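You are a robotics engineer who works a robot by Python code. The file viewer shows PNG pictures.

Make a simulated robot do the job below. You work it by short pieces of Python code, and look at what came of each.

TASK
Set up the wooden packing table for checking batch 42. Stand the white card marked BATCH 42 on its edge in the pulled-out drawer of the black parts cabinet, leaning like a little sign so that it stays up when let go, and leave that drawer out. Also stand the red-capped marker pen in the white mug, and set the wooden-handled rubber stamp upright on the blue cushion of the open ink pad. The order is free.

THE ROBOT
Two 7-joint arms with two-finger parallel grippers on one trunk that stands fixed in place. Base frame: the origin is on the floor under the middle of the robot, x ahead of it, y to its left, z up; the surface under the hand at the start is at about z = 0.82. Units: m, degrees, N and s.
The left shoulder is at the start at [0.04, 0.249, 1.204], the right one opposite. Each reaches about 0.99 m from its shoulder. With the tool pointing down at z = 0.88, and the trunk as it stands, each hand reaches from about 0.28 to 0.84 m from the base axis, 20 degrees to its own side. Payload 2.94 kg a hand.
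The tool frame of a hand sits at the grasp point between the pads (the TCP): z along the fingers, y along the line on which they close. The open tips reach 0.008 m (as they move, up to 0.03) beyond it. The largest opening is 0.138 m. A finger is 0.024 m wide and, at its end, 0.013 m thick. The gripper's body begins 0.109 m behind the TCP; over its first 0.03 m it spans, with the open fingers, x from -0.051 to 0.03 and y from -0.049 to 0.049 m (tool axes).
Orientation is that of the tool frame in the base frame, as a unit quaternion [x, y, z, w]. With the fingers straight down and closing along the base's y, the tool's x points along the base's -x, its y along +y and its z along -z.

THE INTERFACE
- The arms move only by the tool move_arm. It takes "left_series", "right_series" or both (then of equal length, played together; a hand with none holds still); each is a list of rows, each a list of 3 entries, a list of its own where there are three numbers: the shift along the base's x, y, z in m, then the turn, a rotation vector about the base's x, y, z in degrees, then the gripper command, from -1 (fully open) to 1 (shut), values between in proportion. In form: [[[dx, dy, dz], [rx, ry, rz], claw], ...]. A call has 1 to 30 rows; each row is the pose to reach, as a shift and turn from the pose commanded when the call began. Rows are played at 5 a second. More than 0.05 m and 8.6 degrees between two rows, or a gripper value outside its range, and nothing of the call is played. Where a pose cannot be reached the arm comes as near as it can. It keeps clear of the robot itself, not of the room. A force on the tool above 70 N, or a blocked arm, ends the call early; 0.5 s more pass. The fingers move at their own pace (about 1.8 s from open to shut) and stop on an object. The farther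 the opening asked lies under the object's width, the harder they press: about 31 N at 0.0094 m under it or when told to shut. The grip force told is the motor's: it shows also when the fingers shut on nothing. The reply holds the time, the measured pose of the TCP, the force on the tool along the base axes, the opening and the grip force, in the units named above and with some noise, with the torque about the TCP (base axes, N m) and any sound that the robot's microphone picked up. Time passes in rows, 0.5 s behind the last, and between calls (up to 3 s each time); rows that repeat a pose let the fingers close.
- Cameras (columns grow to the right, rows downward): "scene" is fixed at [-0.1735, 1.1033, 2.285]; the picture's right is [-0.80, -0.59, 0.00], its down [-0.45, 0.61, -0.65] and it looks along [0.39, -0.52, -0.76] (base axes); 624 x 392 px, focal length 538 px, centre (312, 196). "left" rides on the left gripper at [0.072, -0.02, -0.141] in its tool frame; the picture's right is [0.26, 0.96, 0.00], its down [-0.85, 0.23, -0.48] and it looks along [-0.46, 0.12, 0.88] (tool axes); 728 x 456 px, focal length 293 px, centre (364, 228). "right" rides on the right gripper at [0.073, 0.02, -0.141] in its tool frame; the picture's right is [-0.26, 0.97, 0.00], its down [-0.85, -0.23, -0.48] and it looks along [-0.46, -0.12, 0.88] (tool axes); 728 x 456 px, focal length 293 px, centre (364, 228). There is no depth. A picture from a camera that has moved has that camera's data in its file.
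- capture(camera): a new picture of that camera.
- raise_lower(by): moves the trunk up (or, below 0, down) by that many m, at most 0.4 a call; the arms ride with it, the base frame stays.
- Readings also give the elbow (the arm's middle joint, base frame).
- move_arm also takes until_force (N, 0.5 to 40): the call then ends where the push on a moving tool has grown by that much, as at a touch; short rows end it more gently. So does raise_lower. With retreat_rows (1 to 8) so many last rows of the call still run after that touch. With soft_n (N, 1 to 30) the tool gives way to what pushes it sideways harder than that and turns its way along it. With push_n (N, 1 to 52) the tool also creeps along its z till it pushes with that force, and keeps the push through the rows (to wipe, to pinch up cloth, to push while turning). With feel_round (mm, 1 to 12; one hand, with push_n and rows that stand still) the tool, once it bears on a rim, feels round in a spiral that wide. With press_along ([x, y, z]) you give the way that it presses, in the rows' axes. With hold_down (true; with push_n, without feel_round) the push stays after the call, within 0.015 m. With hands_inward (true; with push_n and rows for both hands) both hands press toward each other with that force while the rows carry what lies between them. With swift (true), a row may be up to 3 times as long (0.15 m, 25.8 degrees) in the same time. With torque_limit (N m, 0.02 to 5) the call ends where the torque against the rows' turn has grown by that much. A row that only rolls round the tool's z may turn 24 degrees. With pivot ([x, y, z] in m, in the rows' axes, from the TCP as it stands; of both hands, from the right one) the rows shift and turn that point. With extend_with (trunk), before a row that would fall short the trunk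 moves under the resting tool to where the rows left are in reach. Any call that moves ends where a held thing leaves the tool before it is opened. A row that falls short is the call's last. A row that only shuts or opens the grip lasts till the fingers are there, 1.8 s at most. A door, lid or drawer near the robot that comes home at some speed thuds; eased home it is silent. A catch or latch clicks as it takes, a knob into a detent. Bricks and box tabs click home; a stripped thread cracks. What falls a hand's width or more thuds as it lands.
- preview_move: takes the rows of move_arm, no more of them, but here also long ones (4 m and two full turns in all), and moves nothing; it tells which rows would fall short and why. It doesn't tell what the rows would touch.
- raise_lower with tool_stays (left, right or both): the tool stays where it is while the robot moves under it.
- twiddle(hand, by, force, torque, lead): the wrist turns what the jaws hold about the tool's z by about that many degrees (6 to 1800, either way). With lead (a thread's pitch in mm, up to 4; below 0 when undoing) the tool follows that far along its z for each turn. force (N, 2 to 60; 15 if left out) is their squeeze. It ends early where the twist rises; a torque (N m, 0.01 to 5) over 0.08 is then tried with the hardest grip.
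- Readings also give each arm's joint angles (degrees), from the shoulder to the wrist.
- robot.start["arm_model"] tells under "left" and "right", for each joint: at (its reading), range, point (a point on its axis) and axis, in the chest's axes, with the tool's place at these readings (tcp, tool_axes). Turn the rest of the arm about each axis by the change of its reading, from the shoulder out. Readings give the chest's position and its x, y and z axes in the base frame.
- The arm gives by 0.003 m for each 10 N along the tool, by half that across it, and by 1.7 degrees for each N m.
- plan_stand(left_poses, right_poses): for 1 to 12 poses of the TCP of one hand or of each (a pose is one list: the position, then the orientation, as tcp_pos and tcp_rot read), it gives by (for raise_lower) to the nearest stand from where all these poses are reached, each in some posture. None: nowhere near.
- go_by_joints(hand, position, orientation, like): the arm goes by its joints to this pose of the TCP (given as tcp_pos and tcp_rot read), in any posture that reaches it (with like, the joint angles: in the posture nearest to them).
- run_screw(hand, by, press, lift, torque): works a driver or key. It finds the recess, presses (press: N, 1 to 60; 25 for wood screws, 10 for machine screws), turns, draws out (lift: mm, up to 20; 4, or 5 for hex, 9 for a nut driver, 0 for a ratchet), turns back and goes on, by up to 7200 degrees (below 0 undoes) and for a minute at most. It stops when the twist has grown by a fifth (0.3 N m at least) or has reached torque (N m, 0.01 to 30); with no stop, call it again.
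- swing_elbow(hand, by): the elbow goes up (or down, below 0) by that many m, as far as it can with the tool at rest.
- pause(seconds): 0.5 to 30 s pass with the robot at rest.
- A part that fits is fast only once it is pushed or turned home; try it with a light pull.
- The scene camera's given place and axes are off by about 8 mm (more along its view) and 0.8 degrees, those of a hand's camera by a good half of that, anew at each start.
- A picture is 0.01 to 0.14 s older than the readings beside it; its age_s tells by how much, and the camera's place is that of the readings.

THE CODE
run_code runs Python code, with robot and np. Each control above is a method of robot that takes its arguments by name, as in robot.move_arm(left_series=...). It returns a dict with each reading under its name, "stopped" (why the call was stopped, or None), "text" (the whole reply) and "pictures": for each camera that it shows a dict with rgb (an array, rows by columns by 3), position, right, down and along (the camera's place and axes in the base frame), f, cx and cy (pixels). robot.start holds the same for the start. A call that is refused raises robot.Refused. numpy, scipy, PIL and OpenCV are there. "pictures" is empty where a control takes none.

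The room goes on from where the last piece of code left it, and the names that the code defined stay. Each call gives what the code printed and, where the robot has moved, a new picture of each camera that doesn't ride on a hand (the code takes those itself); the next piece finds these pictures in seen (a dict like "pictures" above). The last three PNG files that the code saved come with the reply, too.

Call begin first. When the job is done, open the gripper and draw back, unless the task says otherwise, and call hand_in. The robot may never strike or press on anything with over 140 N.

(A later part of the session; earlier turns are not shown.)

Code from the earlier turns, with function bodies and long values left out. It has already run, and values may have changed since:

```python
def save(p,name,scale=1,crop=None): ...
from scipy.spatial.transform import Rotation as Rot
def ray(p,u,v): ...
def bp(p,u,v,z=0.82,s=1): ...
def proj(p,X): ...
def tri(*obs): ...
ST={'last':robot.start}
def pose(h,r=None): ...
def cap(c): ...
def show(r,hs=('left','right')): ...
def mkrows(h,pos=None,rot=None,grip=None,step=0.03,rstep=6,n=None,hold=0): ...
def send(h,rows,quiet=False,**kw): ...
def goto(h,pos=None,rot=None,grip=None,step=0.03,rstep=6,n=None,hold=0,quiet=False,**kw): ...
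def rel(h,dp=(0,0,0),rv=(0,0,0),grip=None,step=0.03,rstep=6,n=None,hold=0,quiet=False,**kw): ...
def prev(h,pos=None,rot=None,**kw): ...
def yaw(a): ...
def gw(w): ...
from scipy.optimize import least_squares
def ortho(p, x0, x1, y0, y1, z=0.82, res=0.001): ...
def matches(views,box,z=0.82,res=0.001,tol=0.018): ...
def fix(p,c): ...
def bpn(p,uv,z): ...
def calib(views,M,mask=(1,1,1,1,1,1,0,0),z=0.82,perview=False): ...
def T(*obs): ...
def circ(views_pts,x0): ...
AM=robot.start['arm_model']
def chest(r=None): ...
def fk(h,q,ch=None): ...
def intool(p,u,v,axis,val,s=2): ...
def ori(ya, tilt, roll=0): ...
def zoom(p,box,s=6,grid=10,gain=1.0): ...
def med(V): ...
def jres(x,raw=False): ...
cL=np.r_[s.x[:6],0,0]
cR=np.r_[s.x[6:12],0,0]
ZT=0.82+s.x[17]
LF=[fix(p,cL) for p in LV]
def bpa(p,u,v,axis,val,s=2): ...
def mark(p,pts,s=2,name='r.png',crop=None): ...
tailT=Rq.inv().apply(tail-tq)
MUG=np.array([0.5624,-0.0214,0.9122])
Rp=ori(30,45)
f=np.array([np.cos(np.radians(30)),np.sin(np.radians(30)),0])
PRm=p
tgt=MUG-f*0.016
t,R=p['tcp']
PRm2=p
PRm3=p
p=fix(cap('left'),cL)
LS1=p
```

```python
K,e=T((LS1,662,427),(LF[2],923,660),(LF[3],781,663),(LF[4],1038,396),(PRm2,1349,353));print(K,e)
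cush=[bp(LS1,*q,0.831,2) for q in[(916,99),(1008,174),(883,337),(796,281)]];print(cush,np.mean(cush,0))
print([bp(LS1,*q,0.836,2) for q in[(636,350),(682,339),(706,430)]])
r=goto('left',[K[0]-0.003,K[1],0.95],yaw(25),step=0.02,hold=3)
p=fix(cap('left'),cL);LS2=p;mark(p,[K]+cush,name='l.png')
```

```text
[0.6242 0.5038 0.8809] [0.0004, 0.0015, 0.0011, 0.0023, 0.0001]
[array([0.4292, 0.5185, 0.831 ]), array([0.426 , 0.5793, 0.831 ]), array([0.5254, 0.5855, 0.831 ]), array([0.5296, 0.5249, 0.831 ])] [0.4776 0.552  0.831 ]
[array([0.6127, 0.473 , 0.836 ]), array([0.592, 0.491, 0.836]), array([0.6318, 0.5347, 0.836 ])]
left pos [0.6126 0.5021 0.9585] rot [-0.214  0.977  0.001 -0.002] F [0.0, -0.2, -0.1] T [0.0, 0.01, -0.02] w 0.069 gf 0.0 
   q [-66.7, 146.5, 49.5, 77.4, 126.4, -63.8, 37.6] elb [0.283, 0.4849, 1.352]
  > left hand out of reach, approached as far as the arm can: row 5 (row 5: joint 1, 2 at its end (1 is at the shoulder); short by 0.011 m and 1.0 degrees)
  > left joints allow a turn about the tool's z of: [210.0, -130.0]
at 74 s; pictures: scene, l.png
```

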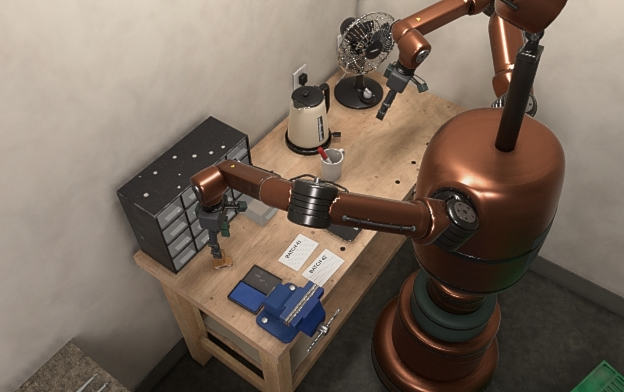

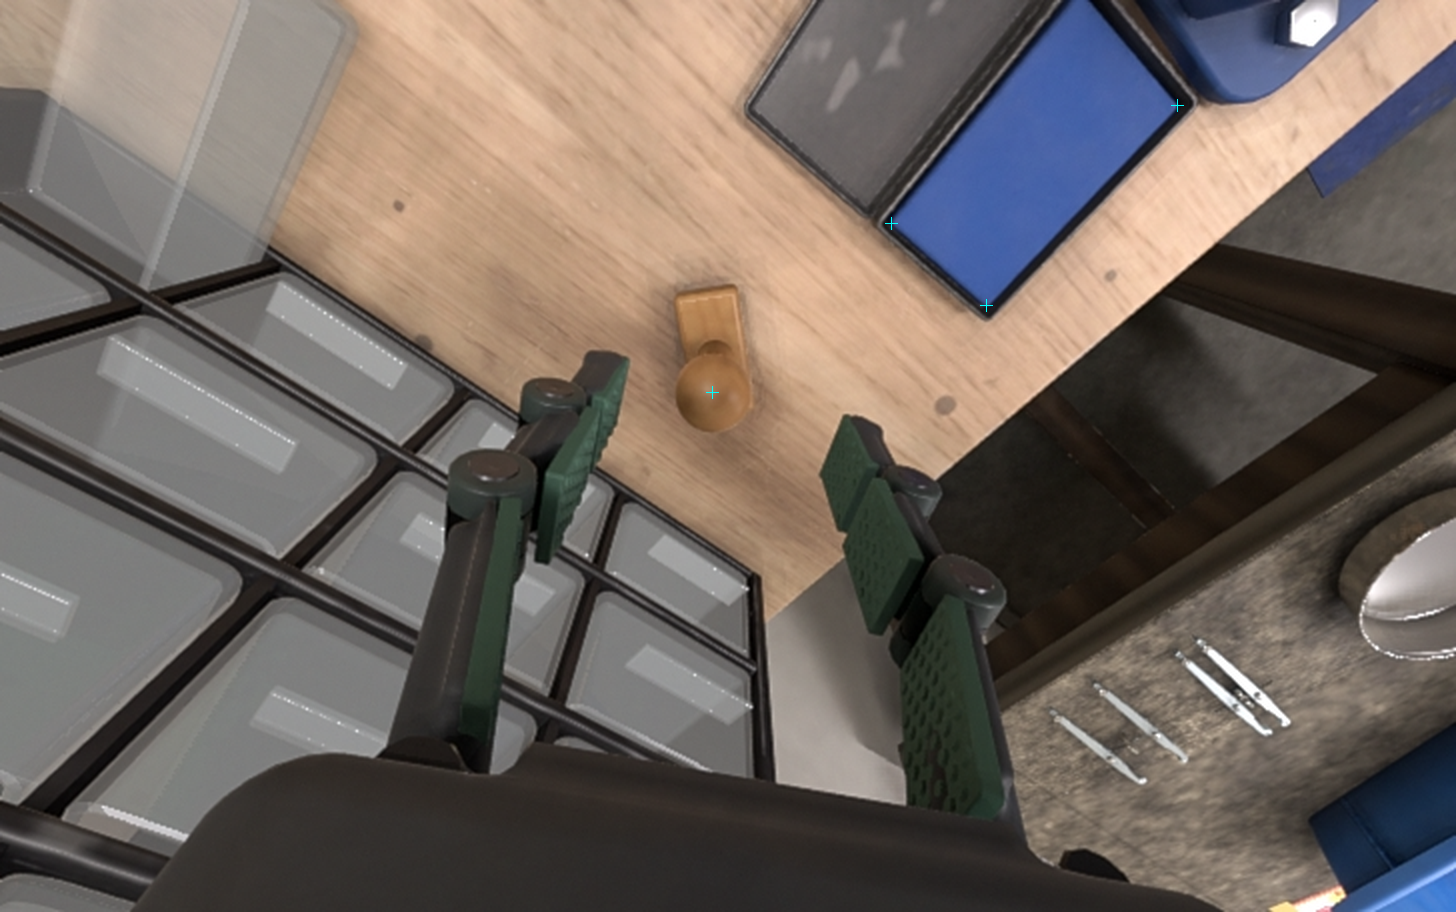

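```python
r=goto('left',[0.48,0.45,1.12],yaw(0),hold=2)
a=zoom(LS1,(0,10,200,210),4,20,1.0);b=zoom(LF[2],(240,240,360,360),6,10);c=zoom(LF[4],(280,205,400,335),6,10);e=zoom(PRm,(440,45,590,165),5,10)
def tile(ims,n=2):
    H=max(i.shape[0] for i in ims);W=max(i.shape[1] for i in ims)
    ims=[np.pad(i,((0,H-i.shape[0]),(0,W-i.shape[1]),(0,0))) for i in ims]
    while len(ims)%n: ims.append(ims[0]*0)
    return np.vstack([np.hstack(ims[i:i+n]) for i in range(0,len(ims),n)])
save(tile([a,b,c,e]),'z.png')
```

```text
left pos [0.4798 0.4489 1.1219] rot [-0.002  1.    -0.002  0.005] F [-0.5, 1.2, 0.2] T [0.02, 0.0, -0.01] w 0.0696 gf 0.1 
   q [-34.4, 123.0, 49.9, 109.5, 119.4, -85.6, 32.9] elb [0.1352, 0.5585, 1.3896]
  > left joints allow a turn about the tool's z of: [200.0, -140.0]
at 76 s; pictures: scene, z.png
```

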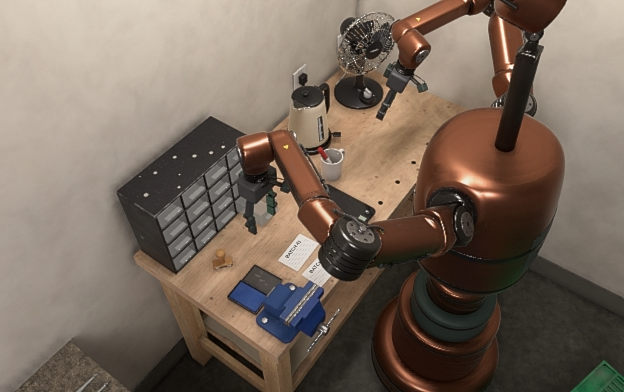

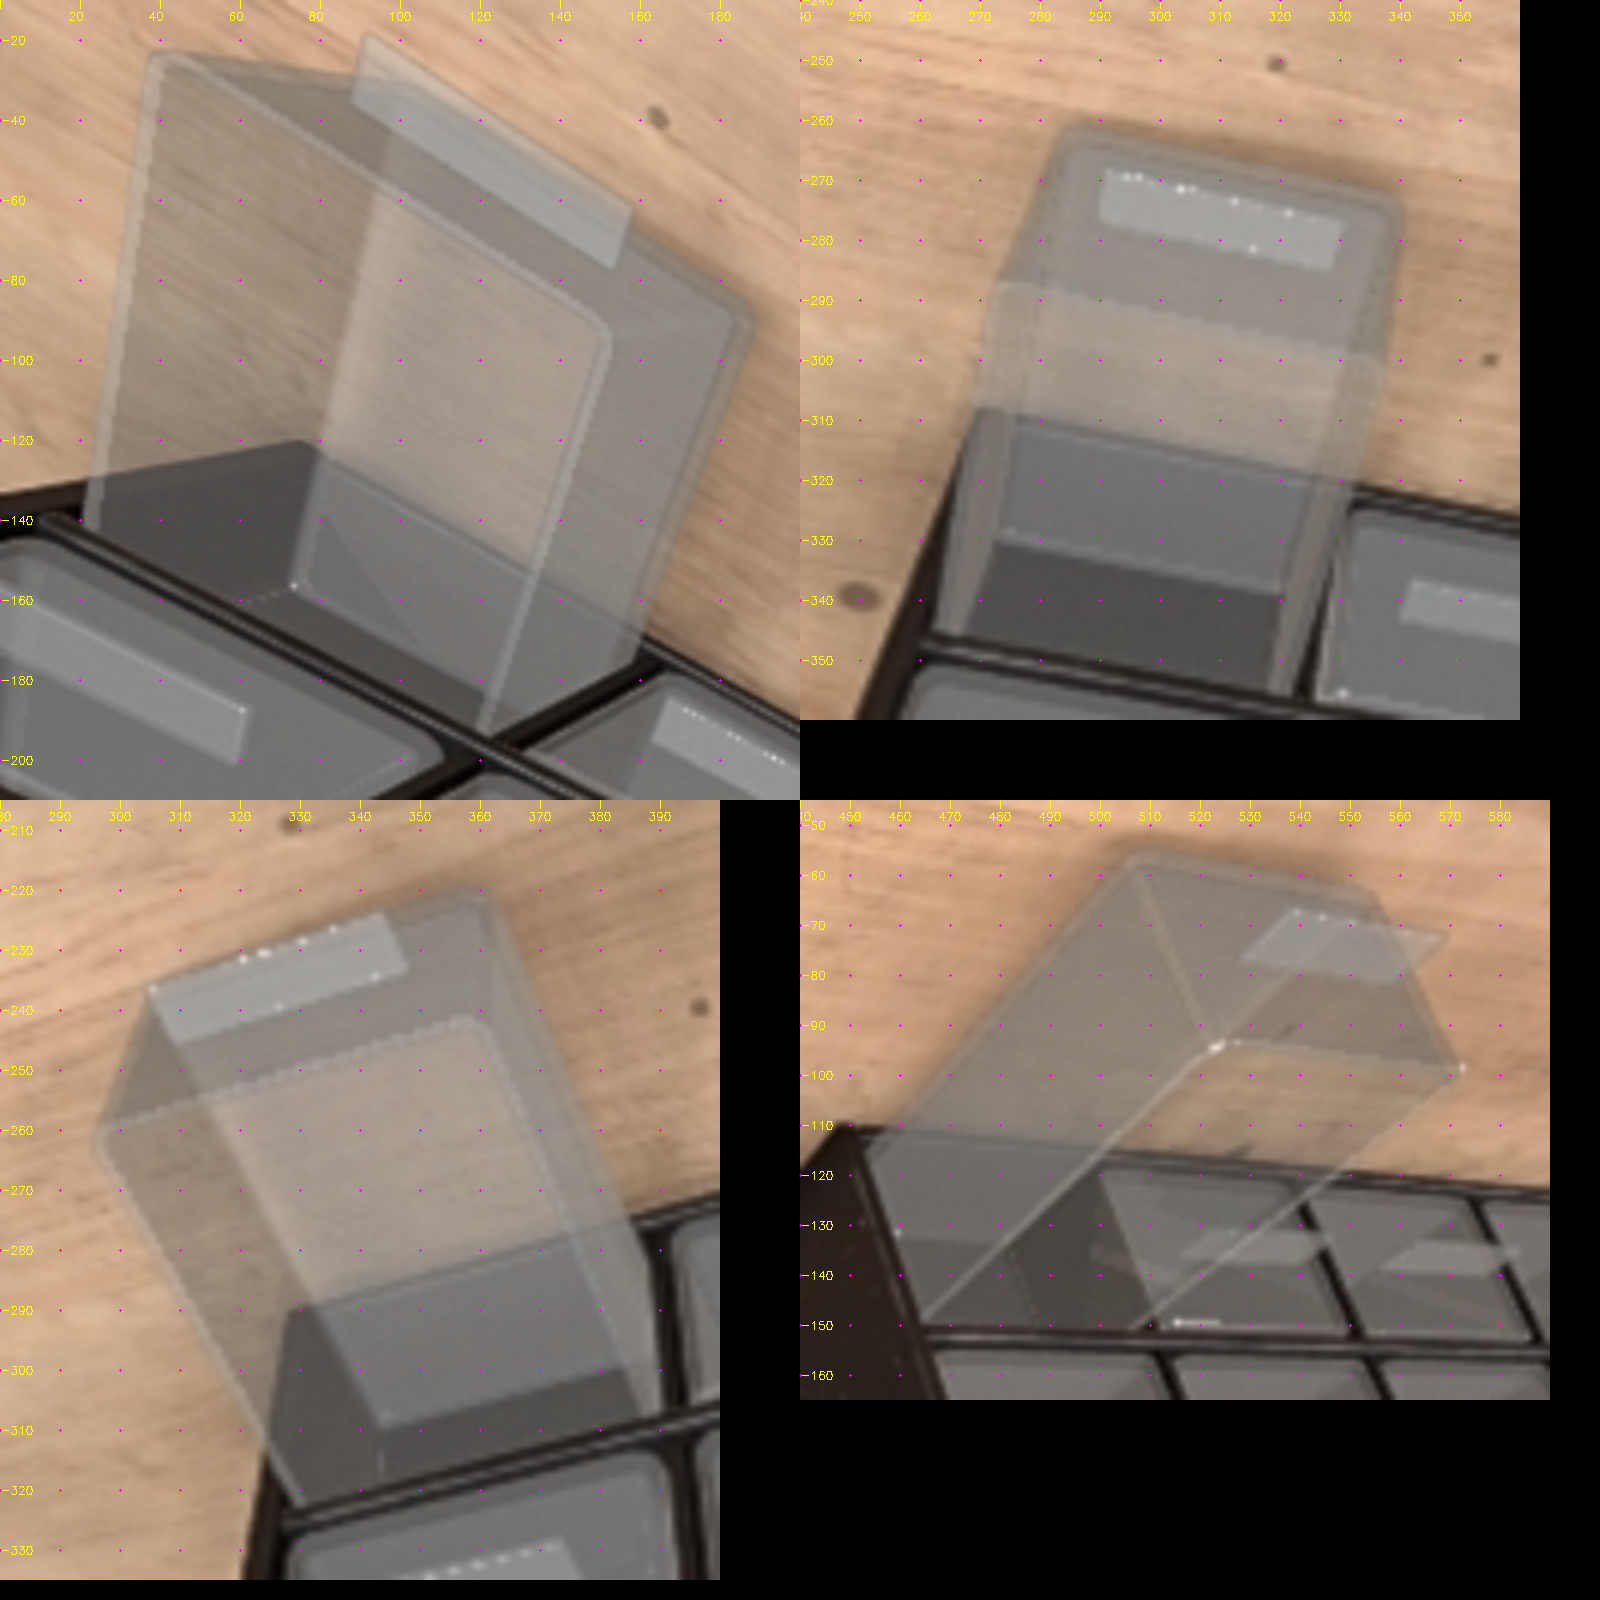

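```python
print('top front R',tri((LS1,39,24),(LF[2],273,286.5),(LF[4],296.5,260),(PRm,522.5,94)))
print('top front L',tri((LS1,152,92),(LF[2],337,300),(LF[4],361,241),(PRm,572.5,99)))
print('top back R',tri((LS1,22,142),(LF[2],262.5,345),(LF[4],330,323),(PRm,465,148)))
print('top back L',tri((LS1,120,193),(LF[2],323,356),(PRm,506,151)))
print('bot front L',tri((LS1,187,89),(LF[2],340,274),(LF[4],361,220.5),(PRm,555,64)))
print('bot front R',tri((LF[2],284.5,261.5),(PRm,506,56)))
print('bot rear R in',tri((LS1,73.5,156.5),(LF[2],273,329.5),(LF[4],344,309.5)))
print('handle',tri((LS1,91,19),(LF[2],291,268),(LF[4],305,236),(PRm,538,67)),tri((LS1,88,35),(LF[2],290,277),(LF[4],310,246),(PRm,528,77)))
print('cab corner',tri((LF[2],261,348),(LF[4],327,326),(LS1,8,138),(PRm,465,152)))
print('card',[bp(LF[2],*q,ZT,2) for q in[(720,71),(938,156),(879,290),(679,219)]],'edge',[bp(LF[2],*q,ZT,2) for q in[(720,9),(1030,121)]],[bp(LF[3],*q,ZT,2) for q in[(1085,15),(1180,240)]])
def ik(h,pos,rot,q0,ch=None,w=0.0):
    lo,hi=np.array(AM[h]['range']).T;Rm=rot.as_matrix()
    def res(q):
        t,R,_=fk(h,q,ch);return np.r_[(t-pos)*10,Rot.from_matrix(R@Rm.T).as_rotvec(),(q-q0)*w]
    s=least_squares(res,np.clip(q0,lo+1,hi-1),bounds=(lo,hi),max_nfev=60)
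    return s.x,np.linalg.norm(s.fun[:6])
def iks(h,pos,rot,n=40,ch=None,seed=0):
    lo,hi=np.array(AM[h]['range']).T;rng=np.random.default_rng(seed);out=[]
    for i in range(n):
        q,e=ik(h,np.array(pos),rot,rng.uniform(lo,hi),ch)
        if e<0.01: out.append((np.minimum(q-lo,hi-q).min(),q,fk(h,q,ch)[2][3]))
    out.sort(key=lambda o:-o[0]);return out
for o in iks('left',[0.624,0.504,0.89],yaw(25))[:12]: print(round(o[0]),np.round(o[1]),o[2])
```

```text
top front R (array([0.6135, 0.2324, 0.8874]), [0.0008, 0.0007, 0.0031, 0.0028])
top front L (array([0.6125, 0.3178, 0.8878]), [0.0005, 0.0007, 0.0018, 0.0017])
top back R (array([0.7232, 0.2317, 0.8895]), [0.0011, 0.0015, 0.001, 0.0001])
top back L (array([0.726 , 0.3192, 0.8888]), [0.0023, 0.0023, 0.0023])
bot front L (array([0.6133, 0.3172, 0.8309]), [0.0004, 0.0003, 0.001, 0.0006])
bot front R (array([0.6152, 0.2331, 0.8295]), [0.0011, 0.0011])
bot rear R in (array([0.7573, 0.2345, 0.8308]), [0.0004, 0.0009, 0.0006])
handle (array([0.5955, 0.2481, 0.8643]), [0.0002, 0.0004, 0.0022, 0.0021]) (array([0.61  , 0.2485, 0.8648]), [0.0009, 0.0004, 0.0012, 0.0018])
cab corner (array([0.7208, 0.2291, 0.8969]), [0.0022, 0.0014, 0.0013, 0.0016])
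card [array([0.3142, 0.2675, 0.8189]), array([0.3202, 0.3941, 0.8189]), array([0.397 , 0.3908, 0.8189]), array([0.3901, 0.2632, 0.8189])] edge [array([0.289 , 0.2607, 0.8189]), array([0.2915, 0.4346, 0.8189])] [array([0.2917, 0.3062, 0.8189]), array([0.2925, 0.4359, 0.8189])]
46 [ 83.  77. -94.  86. 102. -69.  48.] [0.2869 0.5451 1.2632]
37 [ 69.  76. -72.  87.  93. -78.  50.] [0.2758 0.5571 1.2167]
36 [ 67.  76. -69.  87.  92. -79.  50.] [0.2749 0.5578 1.2117]
35 [ 65.  76. -66.  86.  91. -80.  50.] [0.2738 0.5585 1.2049]
27 [ 97.  10. 120.  62. -96. -79. -28.] [0.4455 0.2128 1.2102]
27 [ 97.  10. 120.  62. -96. -79. -28.] [0.4456 0.2132 1.2124]
20 [ 83.   5.  92.  63. -71. -95. -26.] [0.4354 0.2126 1.1282]
19 [  63.   73.  -61.   62.  -89.   83. -153.] [0.2824 0.5521 1.1869]
19 [  73.   75.  -80.   63.  -79.   76. -153.] [0.2878 0.5487 1.2226]
18 [  51.   66.  -34.   62. -106.   94. -154.] [0.2793 0.5454 1.1302]
17 [  49.   64.  -28.   62. -111.   97. -155.] [0.2797 0.5413 1.1161]
17 [  83.   75.  -99.   63.  -68.   70. -155.] [0.2955 0.54   1.2552]
at 76 s; pictures: none, as the robot has not moved
```

```python
r=goto('left',[0.43,0.45,1.20],yaw(0),hold=1)
qn=np.array(r['left_joint angles']);t,R=pose('left')
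q1,e=ik('left',t,R,np.array([95,80,-90,110,80,-85,30.]));print(q1,e)
for s_ in np.linspace(0,1,9):
    a=fk('left',qn+(q1-qn)*s_);print(a[0],a[1][:,2],a[2][3])
```

```text
left pos [0.4326 0.4524 1.1989] rot [ 0.003  1.    -0.002  0.   ] F [0.2, -0.3, 0.0] T [0.02, 0.05, -0.03] w 0.0696 gf 0.1 
   q [-23.5, 117.4, 53.6, 110.1, 123.3, -100.8, 35.2] elb [0.1045, 0.5743, 1.3741]
  > left joints allow a turn about the tool's z of: [200.0, -150.0]
[ 118.4313  105.2406  -85.8553  117.3043  119.6248 -104.3383   38.4545] 6.199734510305943e-15
[0.4326 0.4514 1.1994] [-0.0009 -0.0022 -0.9999] [0.1057 0.5724 1.3746]
[0.4251 0.4712 1.203 ] [ 0.0166  0.0069 -0.9998] [0.0911 0.5773 1.3709]
[0.42   0.4852 1.2021] [ 0.0283 -0.0004 -0.9995] [0.0818 0.5831 1.363 ]
[0.4182 0.4921 1.1983] [ 0.0338 -0.0174 -0.9992] [0.0787 0.5885 1.3533]
[0.4199 0.4918 1.1935] [ 0.0331 -0.0361 -0.9987] [0.0816 0.5928 1.3445]
[0.4239 0.4854 1.1899] [ 0.027  -0.0491 -0.9984] [0.0893 0.5951 1.339 ]
[0.4285 0.4749 1.1892] [ 0.0175 -0.05   -0.9985] [0.0995 0.595  1.3386]
[0.4319 0.4629 1.1922] [ 0.0074 -0.0352 -0.9993] [0.1094 0.5925 1.3439]
[0.4326 0.4524 1.1989] [-0.     -0.004  -0.9999] [0.1163 0.5879 1.3546]
at 78 s; pictures: scene
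```

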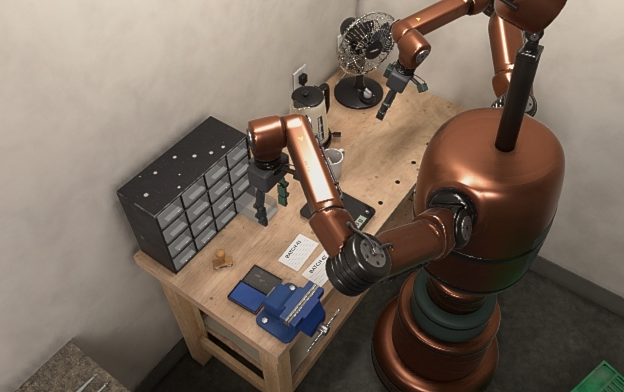

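```python
r=robot.go_by_joints(hand='left',position=list(map(float,t)),orientation=list(map(float,R.as_quat())),like=list(map(float,q1)));ST['last']=r;show(r,('left',))
r=goto('left',[0.56,0.50,1.03],yaw(20))
r=goto('left',[K[0]-0.002,K[1],0.945],yaw(25),step=0.02,hold=3)
p=fix(cap('left'),cL);LS2=p;mark(p,[K]+cush,name='l.png')
```

```text
left pos [0.434  0.453  1.1996] rot [ 0.003  1.    -0.004 -0.001] F [0.0, -0.1, 0.8] T [-0.02, 0.01, -0.04] w 0.0696 gf 0.0 
   q [108.8, 105.0, -75.7, 117.1, 119.9, -105.0, 38.9] elb [0.118, 0.5879, 1.3502]
left pos [0.557  0.4998 1.0292] rot [-0.171  0.985  0.003 -0.002] F [0.8, 0.3, 0.1] T [0.02, 0.0, 0.0] w 0.0692 gf 0.0 
   q [95.8, 91.3, -91.6, 101.7, 105.5, -82.2, 47.5] elb [0.2105, 0.575, 1.3287]
  > left joints allow a turn about the tool's z of: [220.0, -120.0]
left pos [0.6262 0.5039 0.9459] rot [-0.218  0.976 -0.002  0.003] F [0.5, 0.4, -0.5] T [0.05, -0.03, 0.02] w 0.0696 gf 0.0 
   q [89.8, 79.5, -95.1, 87.3, 104.3, -73.4, 48.0] elb [0.2781, 0.5472, 1.2918]
  > left joints allow a turn about the tool's z of: [220.0, -120.0]
at 87 s; pictures: scene, l.png
```

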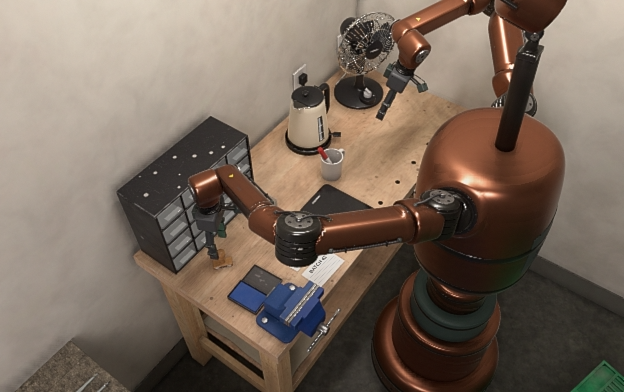

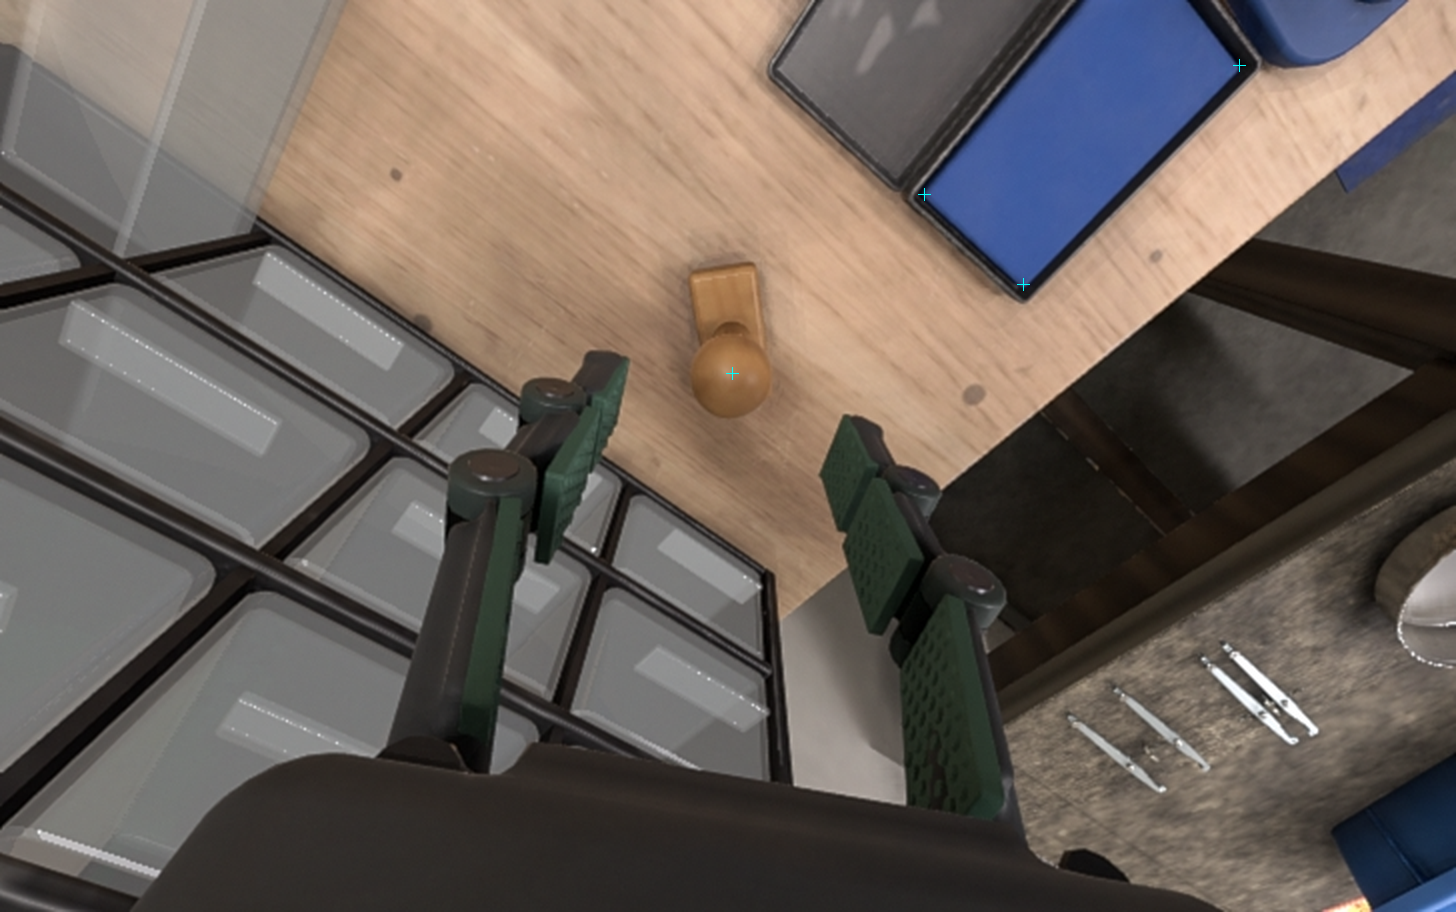

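```python
r=goto('left',[K[0],K[1],0.915],yaw(25),grip=gw(0.055),step=0.01,hold=1,quiet=True)
r=goto('left',[K[0],K[1],0.890],yaw(25),step=0.004,hold=2,until_force=4)
p=fix(cap('left'),cL);mark(p,[K],name='l0.png',crop=(230,100,500,320))
uv=proj(p,K).astype(int);print(p['rgb'][uv[1],uv[0]])
r=rel('left',grip=gw(0.022),n=6)
tg=pose('left')[0]
r=rel('left',[0,0,0.05],step=0.01,hold=2)
p=fix(cap('left'),cL);mark(p,[],name='l.png')
```

```text
left pos [0.6239 0.5043 0.8914] rot [-0.217  0.976  0.    -0.004] F [-0.4, 0.9, 0.3] T [-0.01, 0.0, 0.0] w 0.0556 gf 0.0 
   q [84.8, 76.8, -95.4, 85.6, 102.7, -69.2, 48.0] elb [0.288, 0.5438, 1.2696]
  > left joints allow a turn about the tool's z of: [220.0, -120.0]
[154 115  85]
left pos [0.6258 0.5039 0.8925] rot [-0.217  0.976 -0.005 -0.001] F [-0.2, 0.0, -0.6] T [-0.01, 0.02, 0.0] w 0.0308 gf 23.4 
   q [84.7, 77.0, -95.2, 85.7, 102.9, -68.9, 47.8] elb [0.2872, 0.5438, 1.2649]
  > left joints allow a turn about the tool's z of: [220.0, -120.0]
left pos [0.6233 0.5038 0.9419] rot [-0.217  0.976 -0.006 -0.001] F [0.3, 0.0, -0.6] T [-0.01, -0.03, 0.02] w 0.0308 gf 23.8 
   q [90.3, 79.1, -96.6, 86.7, 105.4, -72.8, 47.4] elb [0.2796, 0.547, 1.2903]
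  > left joints allow a turn about the tool's z of: [220.0, -120.0]
at 94 s; pictures: scene, l0.png, l.png
```

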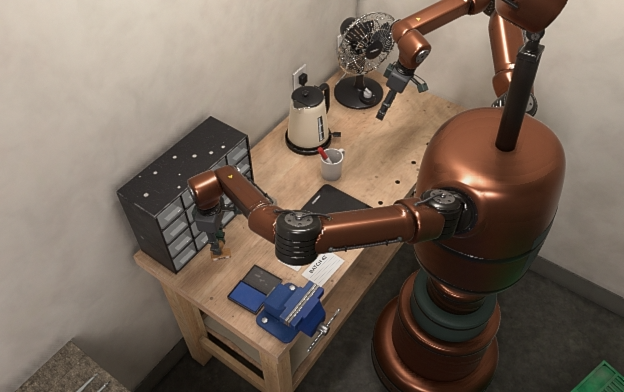

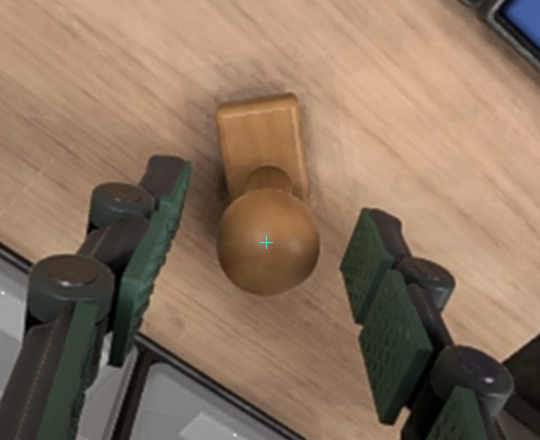

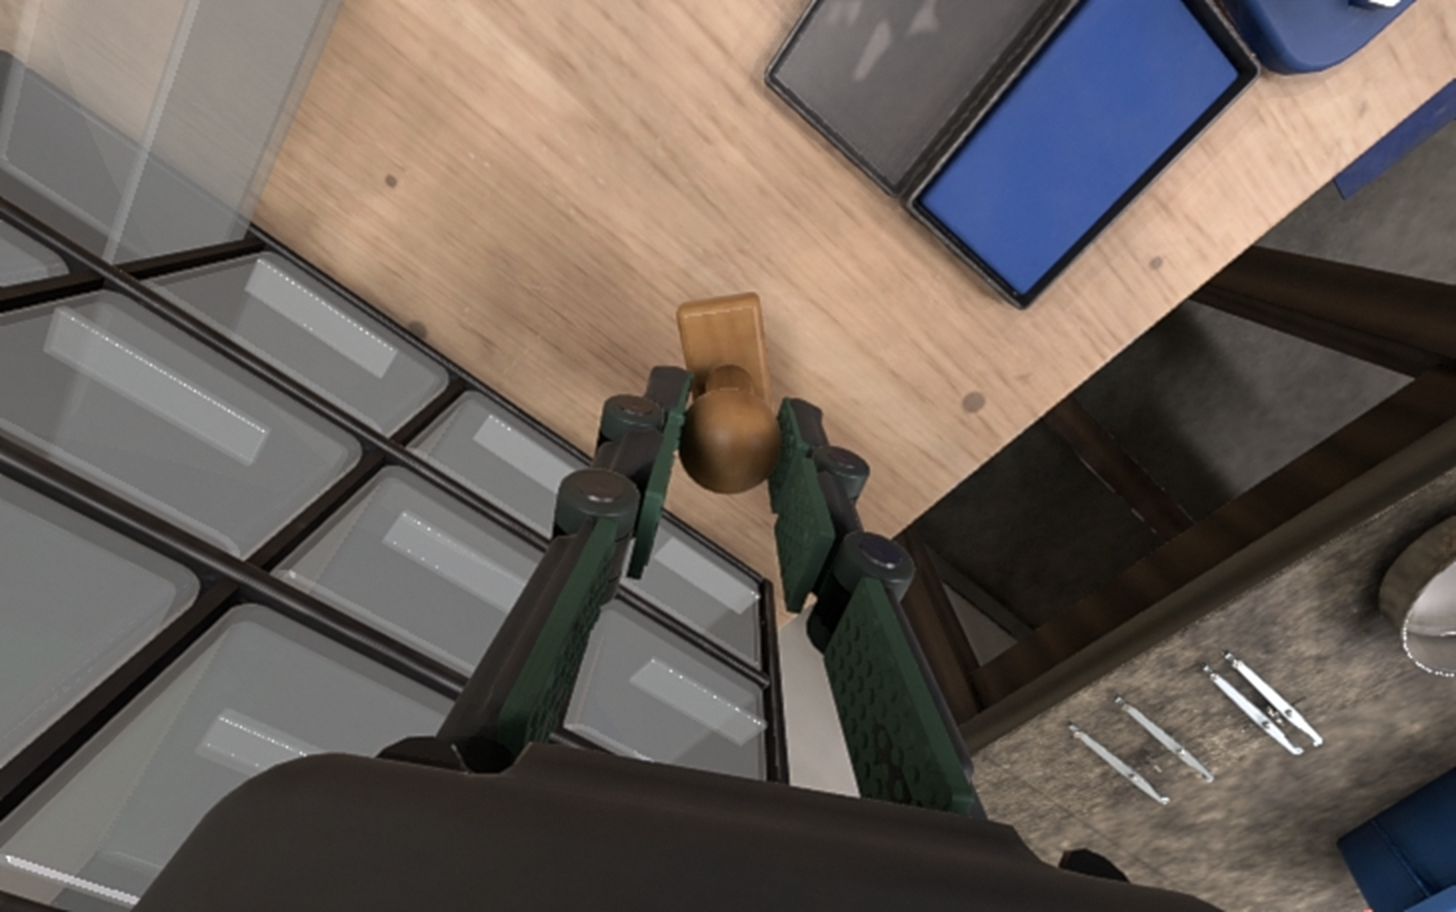

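```python
C=np.mean(cush,0)
r=goto('left',[C[0]+0.002,C[1],0.945],yaw(-19),step=0.02,rstep=5,hold=1,quiet=True)
r=goto('left',[C[0]+0.001,C[1],0.922],yaw(-19),step=0.01,hold=3)
p=fix(cap('left'),cL);mark(p,cush+[C],name='l.png')
```

```text
left pos [0.4786 0.5515 0.9195] rot [ 0.169  0.986  0.    -0.001] F [0.9, -0.1, -0.6] T [-0.01, 0.02, 0.02] w 0.0308 gf 23.2 
   q [82.8, 100.9, -95.5, 111.7, 98.6, -67.3, 5.7] elb [0.1464, 0.6, 1.3078]
  > left joints allow a turn about the tool's z of: [170.0, -160.0]
at 98 s; pictures: scene, l.png
```

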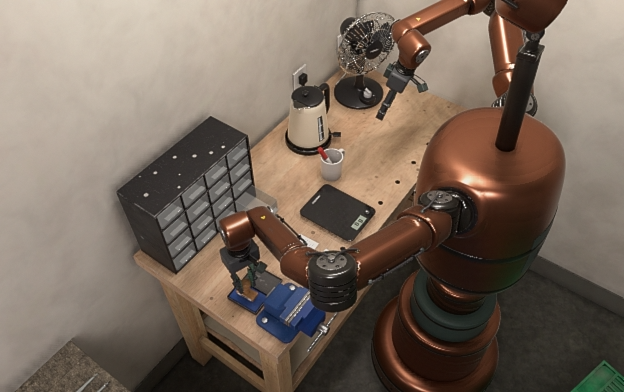

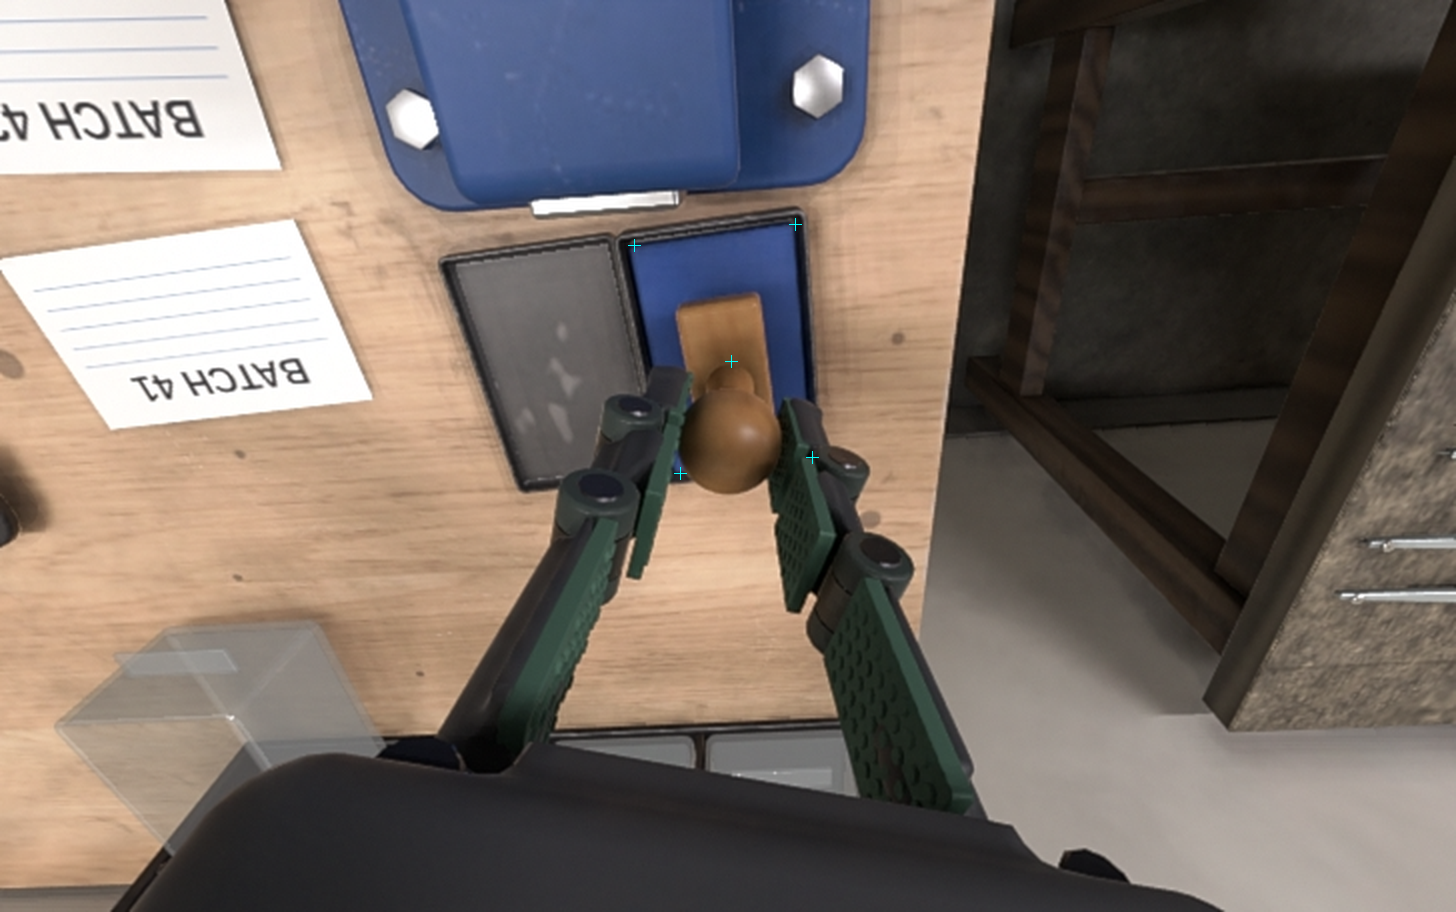

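```python
r=rel('left',[0,0,-0.026],step=0.0015,until_force=3)
z=pose('left')[0][2];print(z-tg[2])
if r['stopped'] and 0.004<z-tg[2]<0.018:
    r=rel('left',grip=gw(0.06),n=7)
    r=rel('left',[0,0,0.07],step=0.012,hold=2)
p=fix(cap('left'),cL);mark(p,[],name='l.png')
```

```text
left pos [0.4791 0.551  0.9066] rot [ 0.169  0.986  0.    -0.002] F [-0.2, -0.3, 0.1] T [-0.02, 0.01, 0.02] w 0.0308 gf 24.4 
   q [81.5, 99.9, -95.7, 111.3, 97.9, -65.8, 6.0] elb [0.1537, 0.5966, 1.3037]
STOPPED stopped in row 12 (left hand): the force on the tool changed by as much as was asked; the commanded pose now lies on the row's line, as far along as the tool got
  > left joints allow a turn about the tool's z of: [170.0, -160.0]
  > stopped in row 12 (left hand): the force on the tool changed by as much as was asked; the commanded pose now lies on the row's line, as far along as the tool got
0.014100000000000001
left pos [0.4791 0.5504 0.9067] rot [ 0.169  0.986  0.    -0.002] F [-1.1, -0.1, -0.8] T [0.03, 0.0, 0.0] w 0.0603 gf 0.0 
   q [81.4, 100.0, -95.7, 111.4, 97.9, -65.8, 6.1] elb [0.1519, 0.5983, 1.3034]
  > left joints allow a turn about the tool's z of: [170.0, -160.0]
left pos [0.4783 0.5518 0.9757] rot [ 0.169  0.986  0.    -0.001] F [0.4, 0.1, -0.1] T [-0.04, 0.01, 0.0] w 0.0603 gf 0.1 
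   q [85.8, 103.4, -90.4, 111.8, 102.1, -74.9, 4.6] elb [0.1318, 0.6005, 1.3189]
  > left joints allow a turn about the tool's z of: [170.0, -160.0]
at 105 s; pictures: scene, l.png
```

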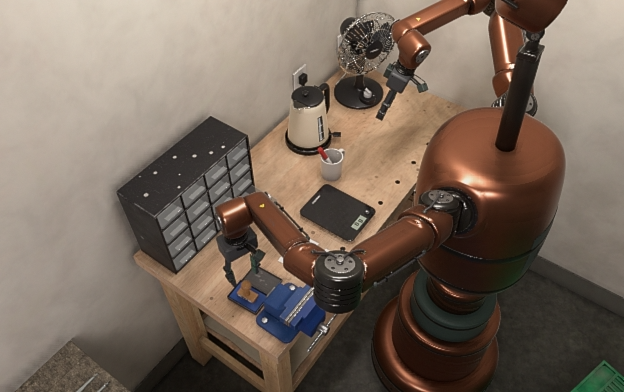

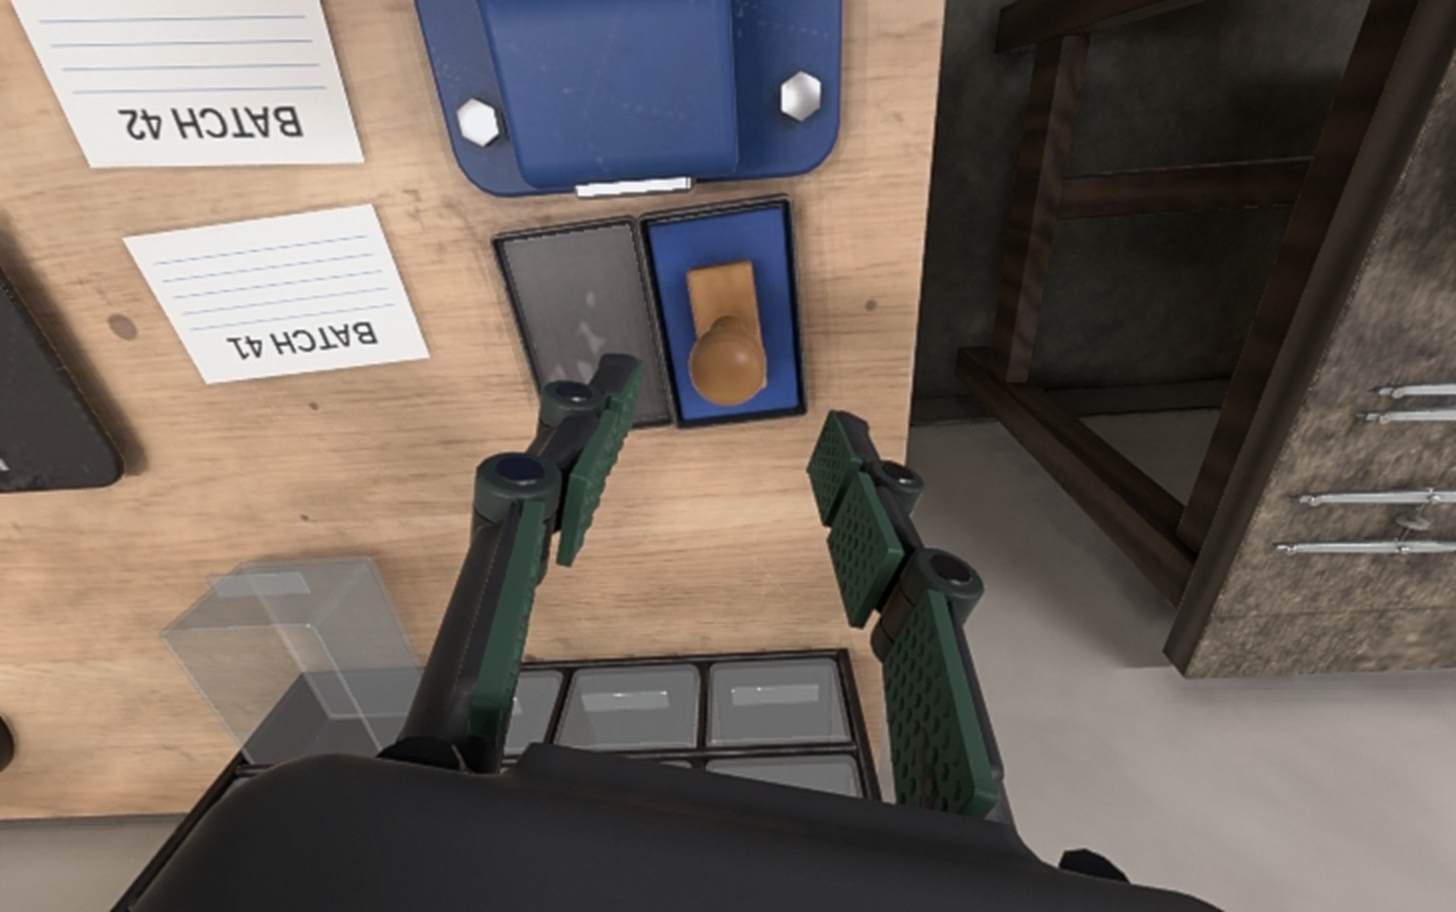

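```python
r=goto('left',[0.45,0.48,1.06],yaw(0),quiet=True)
r=goto('left',[0.33,0.36,1.06],yaw(20),hold=3)
V1=fix(cap('left'),cL);mark(V1,[],name='l0.png')
r=goto('left',[0.29,0.40,1.06],yaw(80),hold=3)
V2=fix(cap('left'),cL);mark(V2,[],name='l.png')
```

```text
left pos [0.3359 0.3623 1.0645] rot [-0.169  0.986 -0.001  0.   ] F [-0.4, 0.7, -0.8] T [0.02, 0.02, 0.01] w 0.0603 gf 0.1 
   q [-26.9, 106.3, 51.1, 144.3, 115.6, -87.8, 77.0] elb [0.0691, 0.6048, 1.319]
  > left hand out of reach, approached as far as the arm can: row 6 (row 6: joint 4 at its end (1 is at the shoulder); short by 0.005 m and 1.0 degrees)
  > left joints allow a turn about the tool's z of: [240.0, -90.0]
left pos [0.327  0.3711 1.0656] rot [-0.263  0.965 -0.003 -0.004] F [-0.6, 0.0, -0.5] T [0.01, -0.06, -0.02] w 0.0603 gf 0.1 
   q [-67.0, 105.3, 88.3, 143.6, 114.3, -86.5, 85.3] elb [0.0535, 0.6022, 1.3323]
  > left hand out of reach, approached as far as the arm can: row 3 (row 3: joint 1, 4 at its end (1 is at the shoulder); short by 0.006 m and 6.0 degrees)
  > left joints allow a turn about the tool's z of: [250.0, -80.0]
at 114 s; pictures: scene, l0.png, l.png
```

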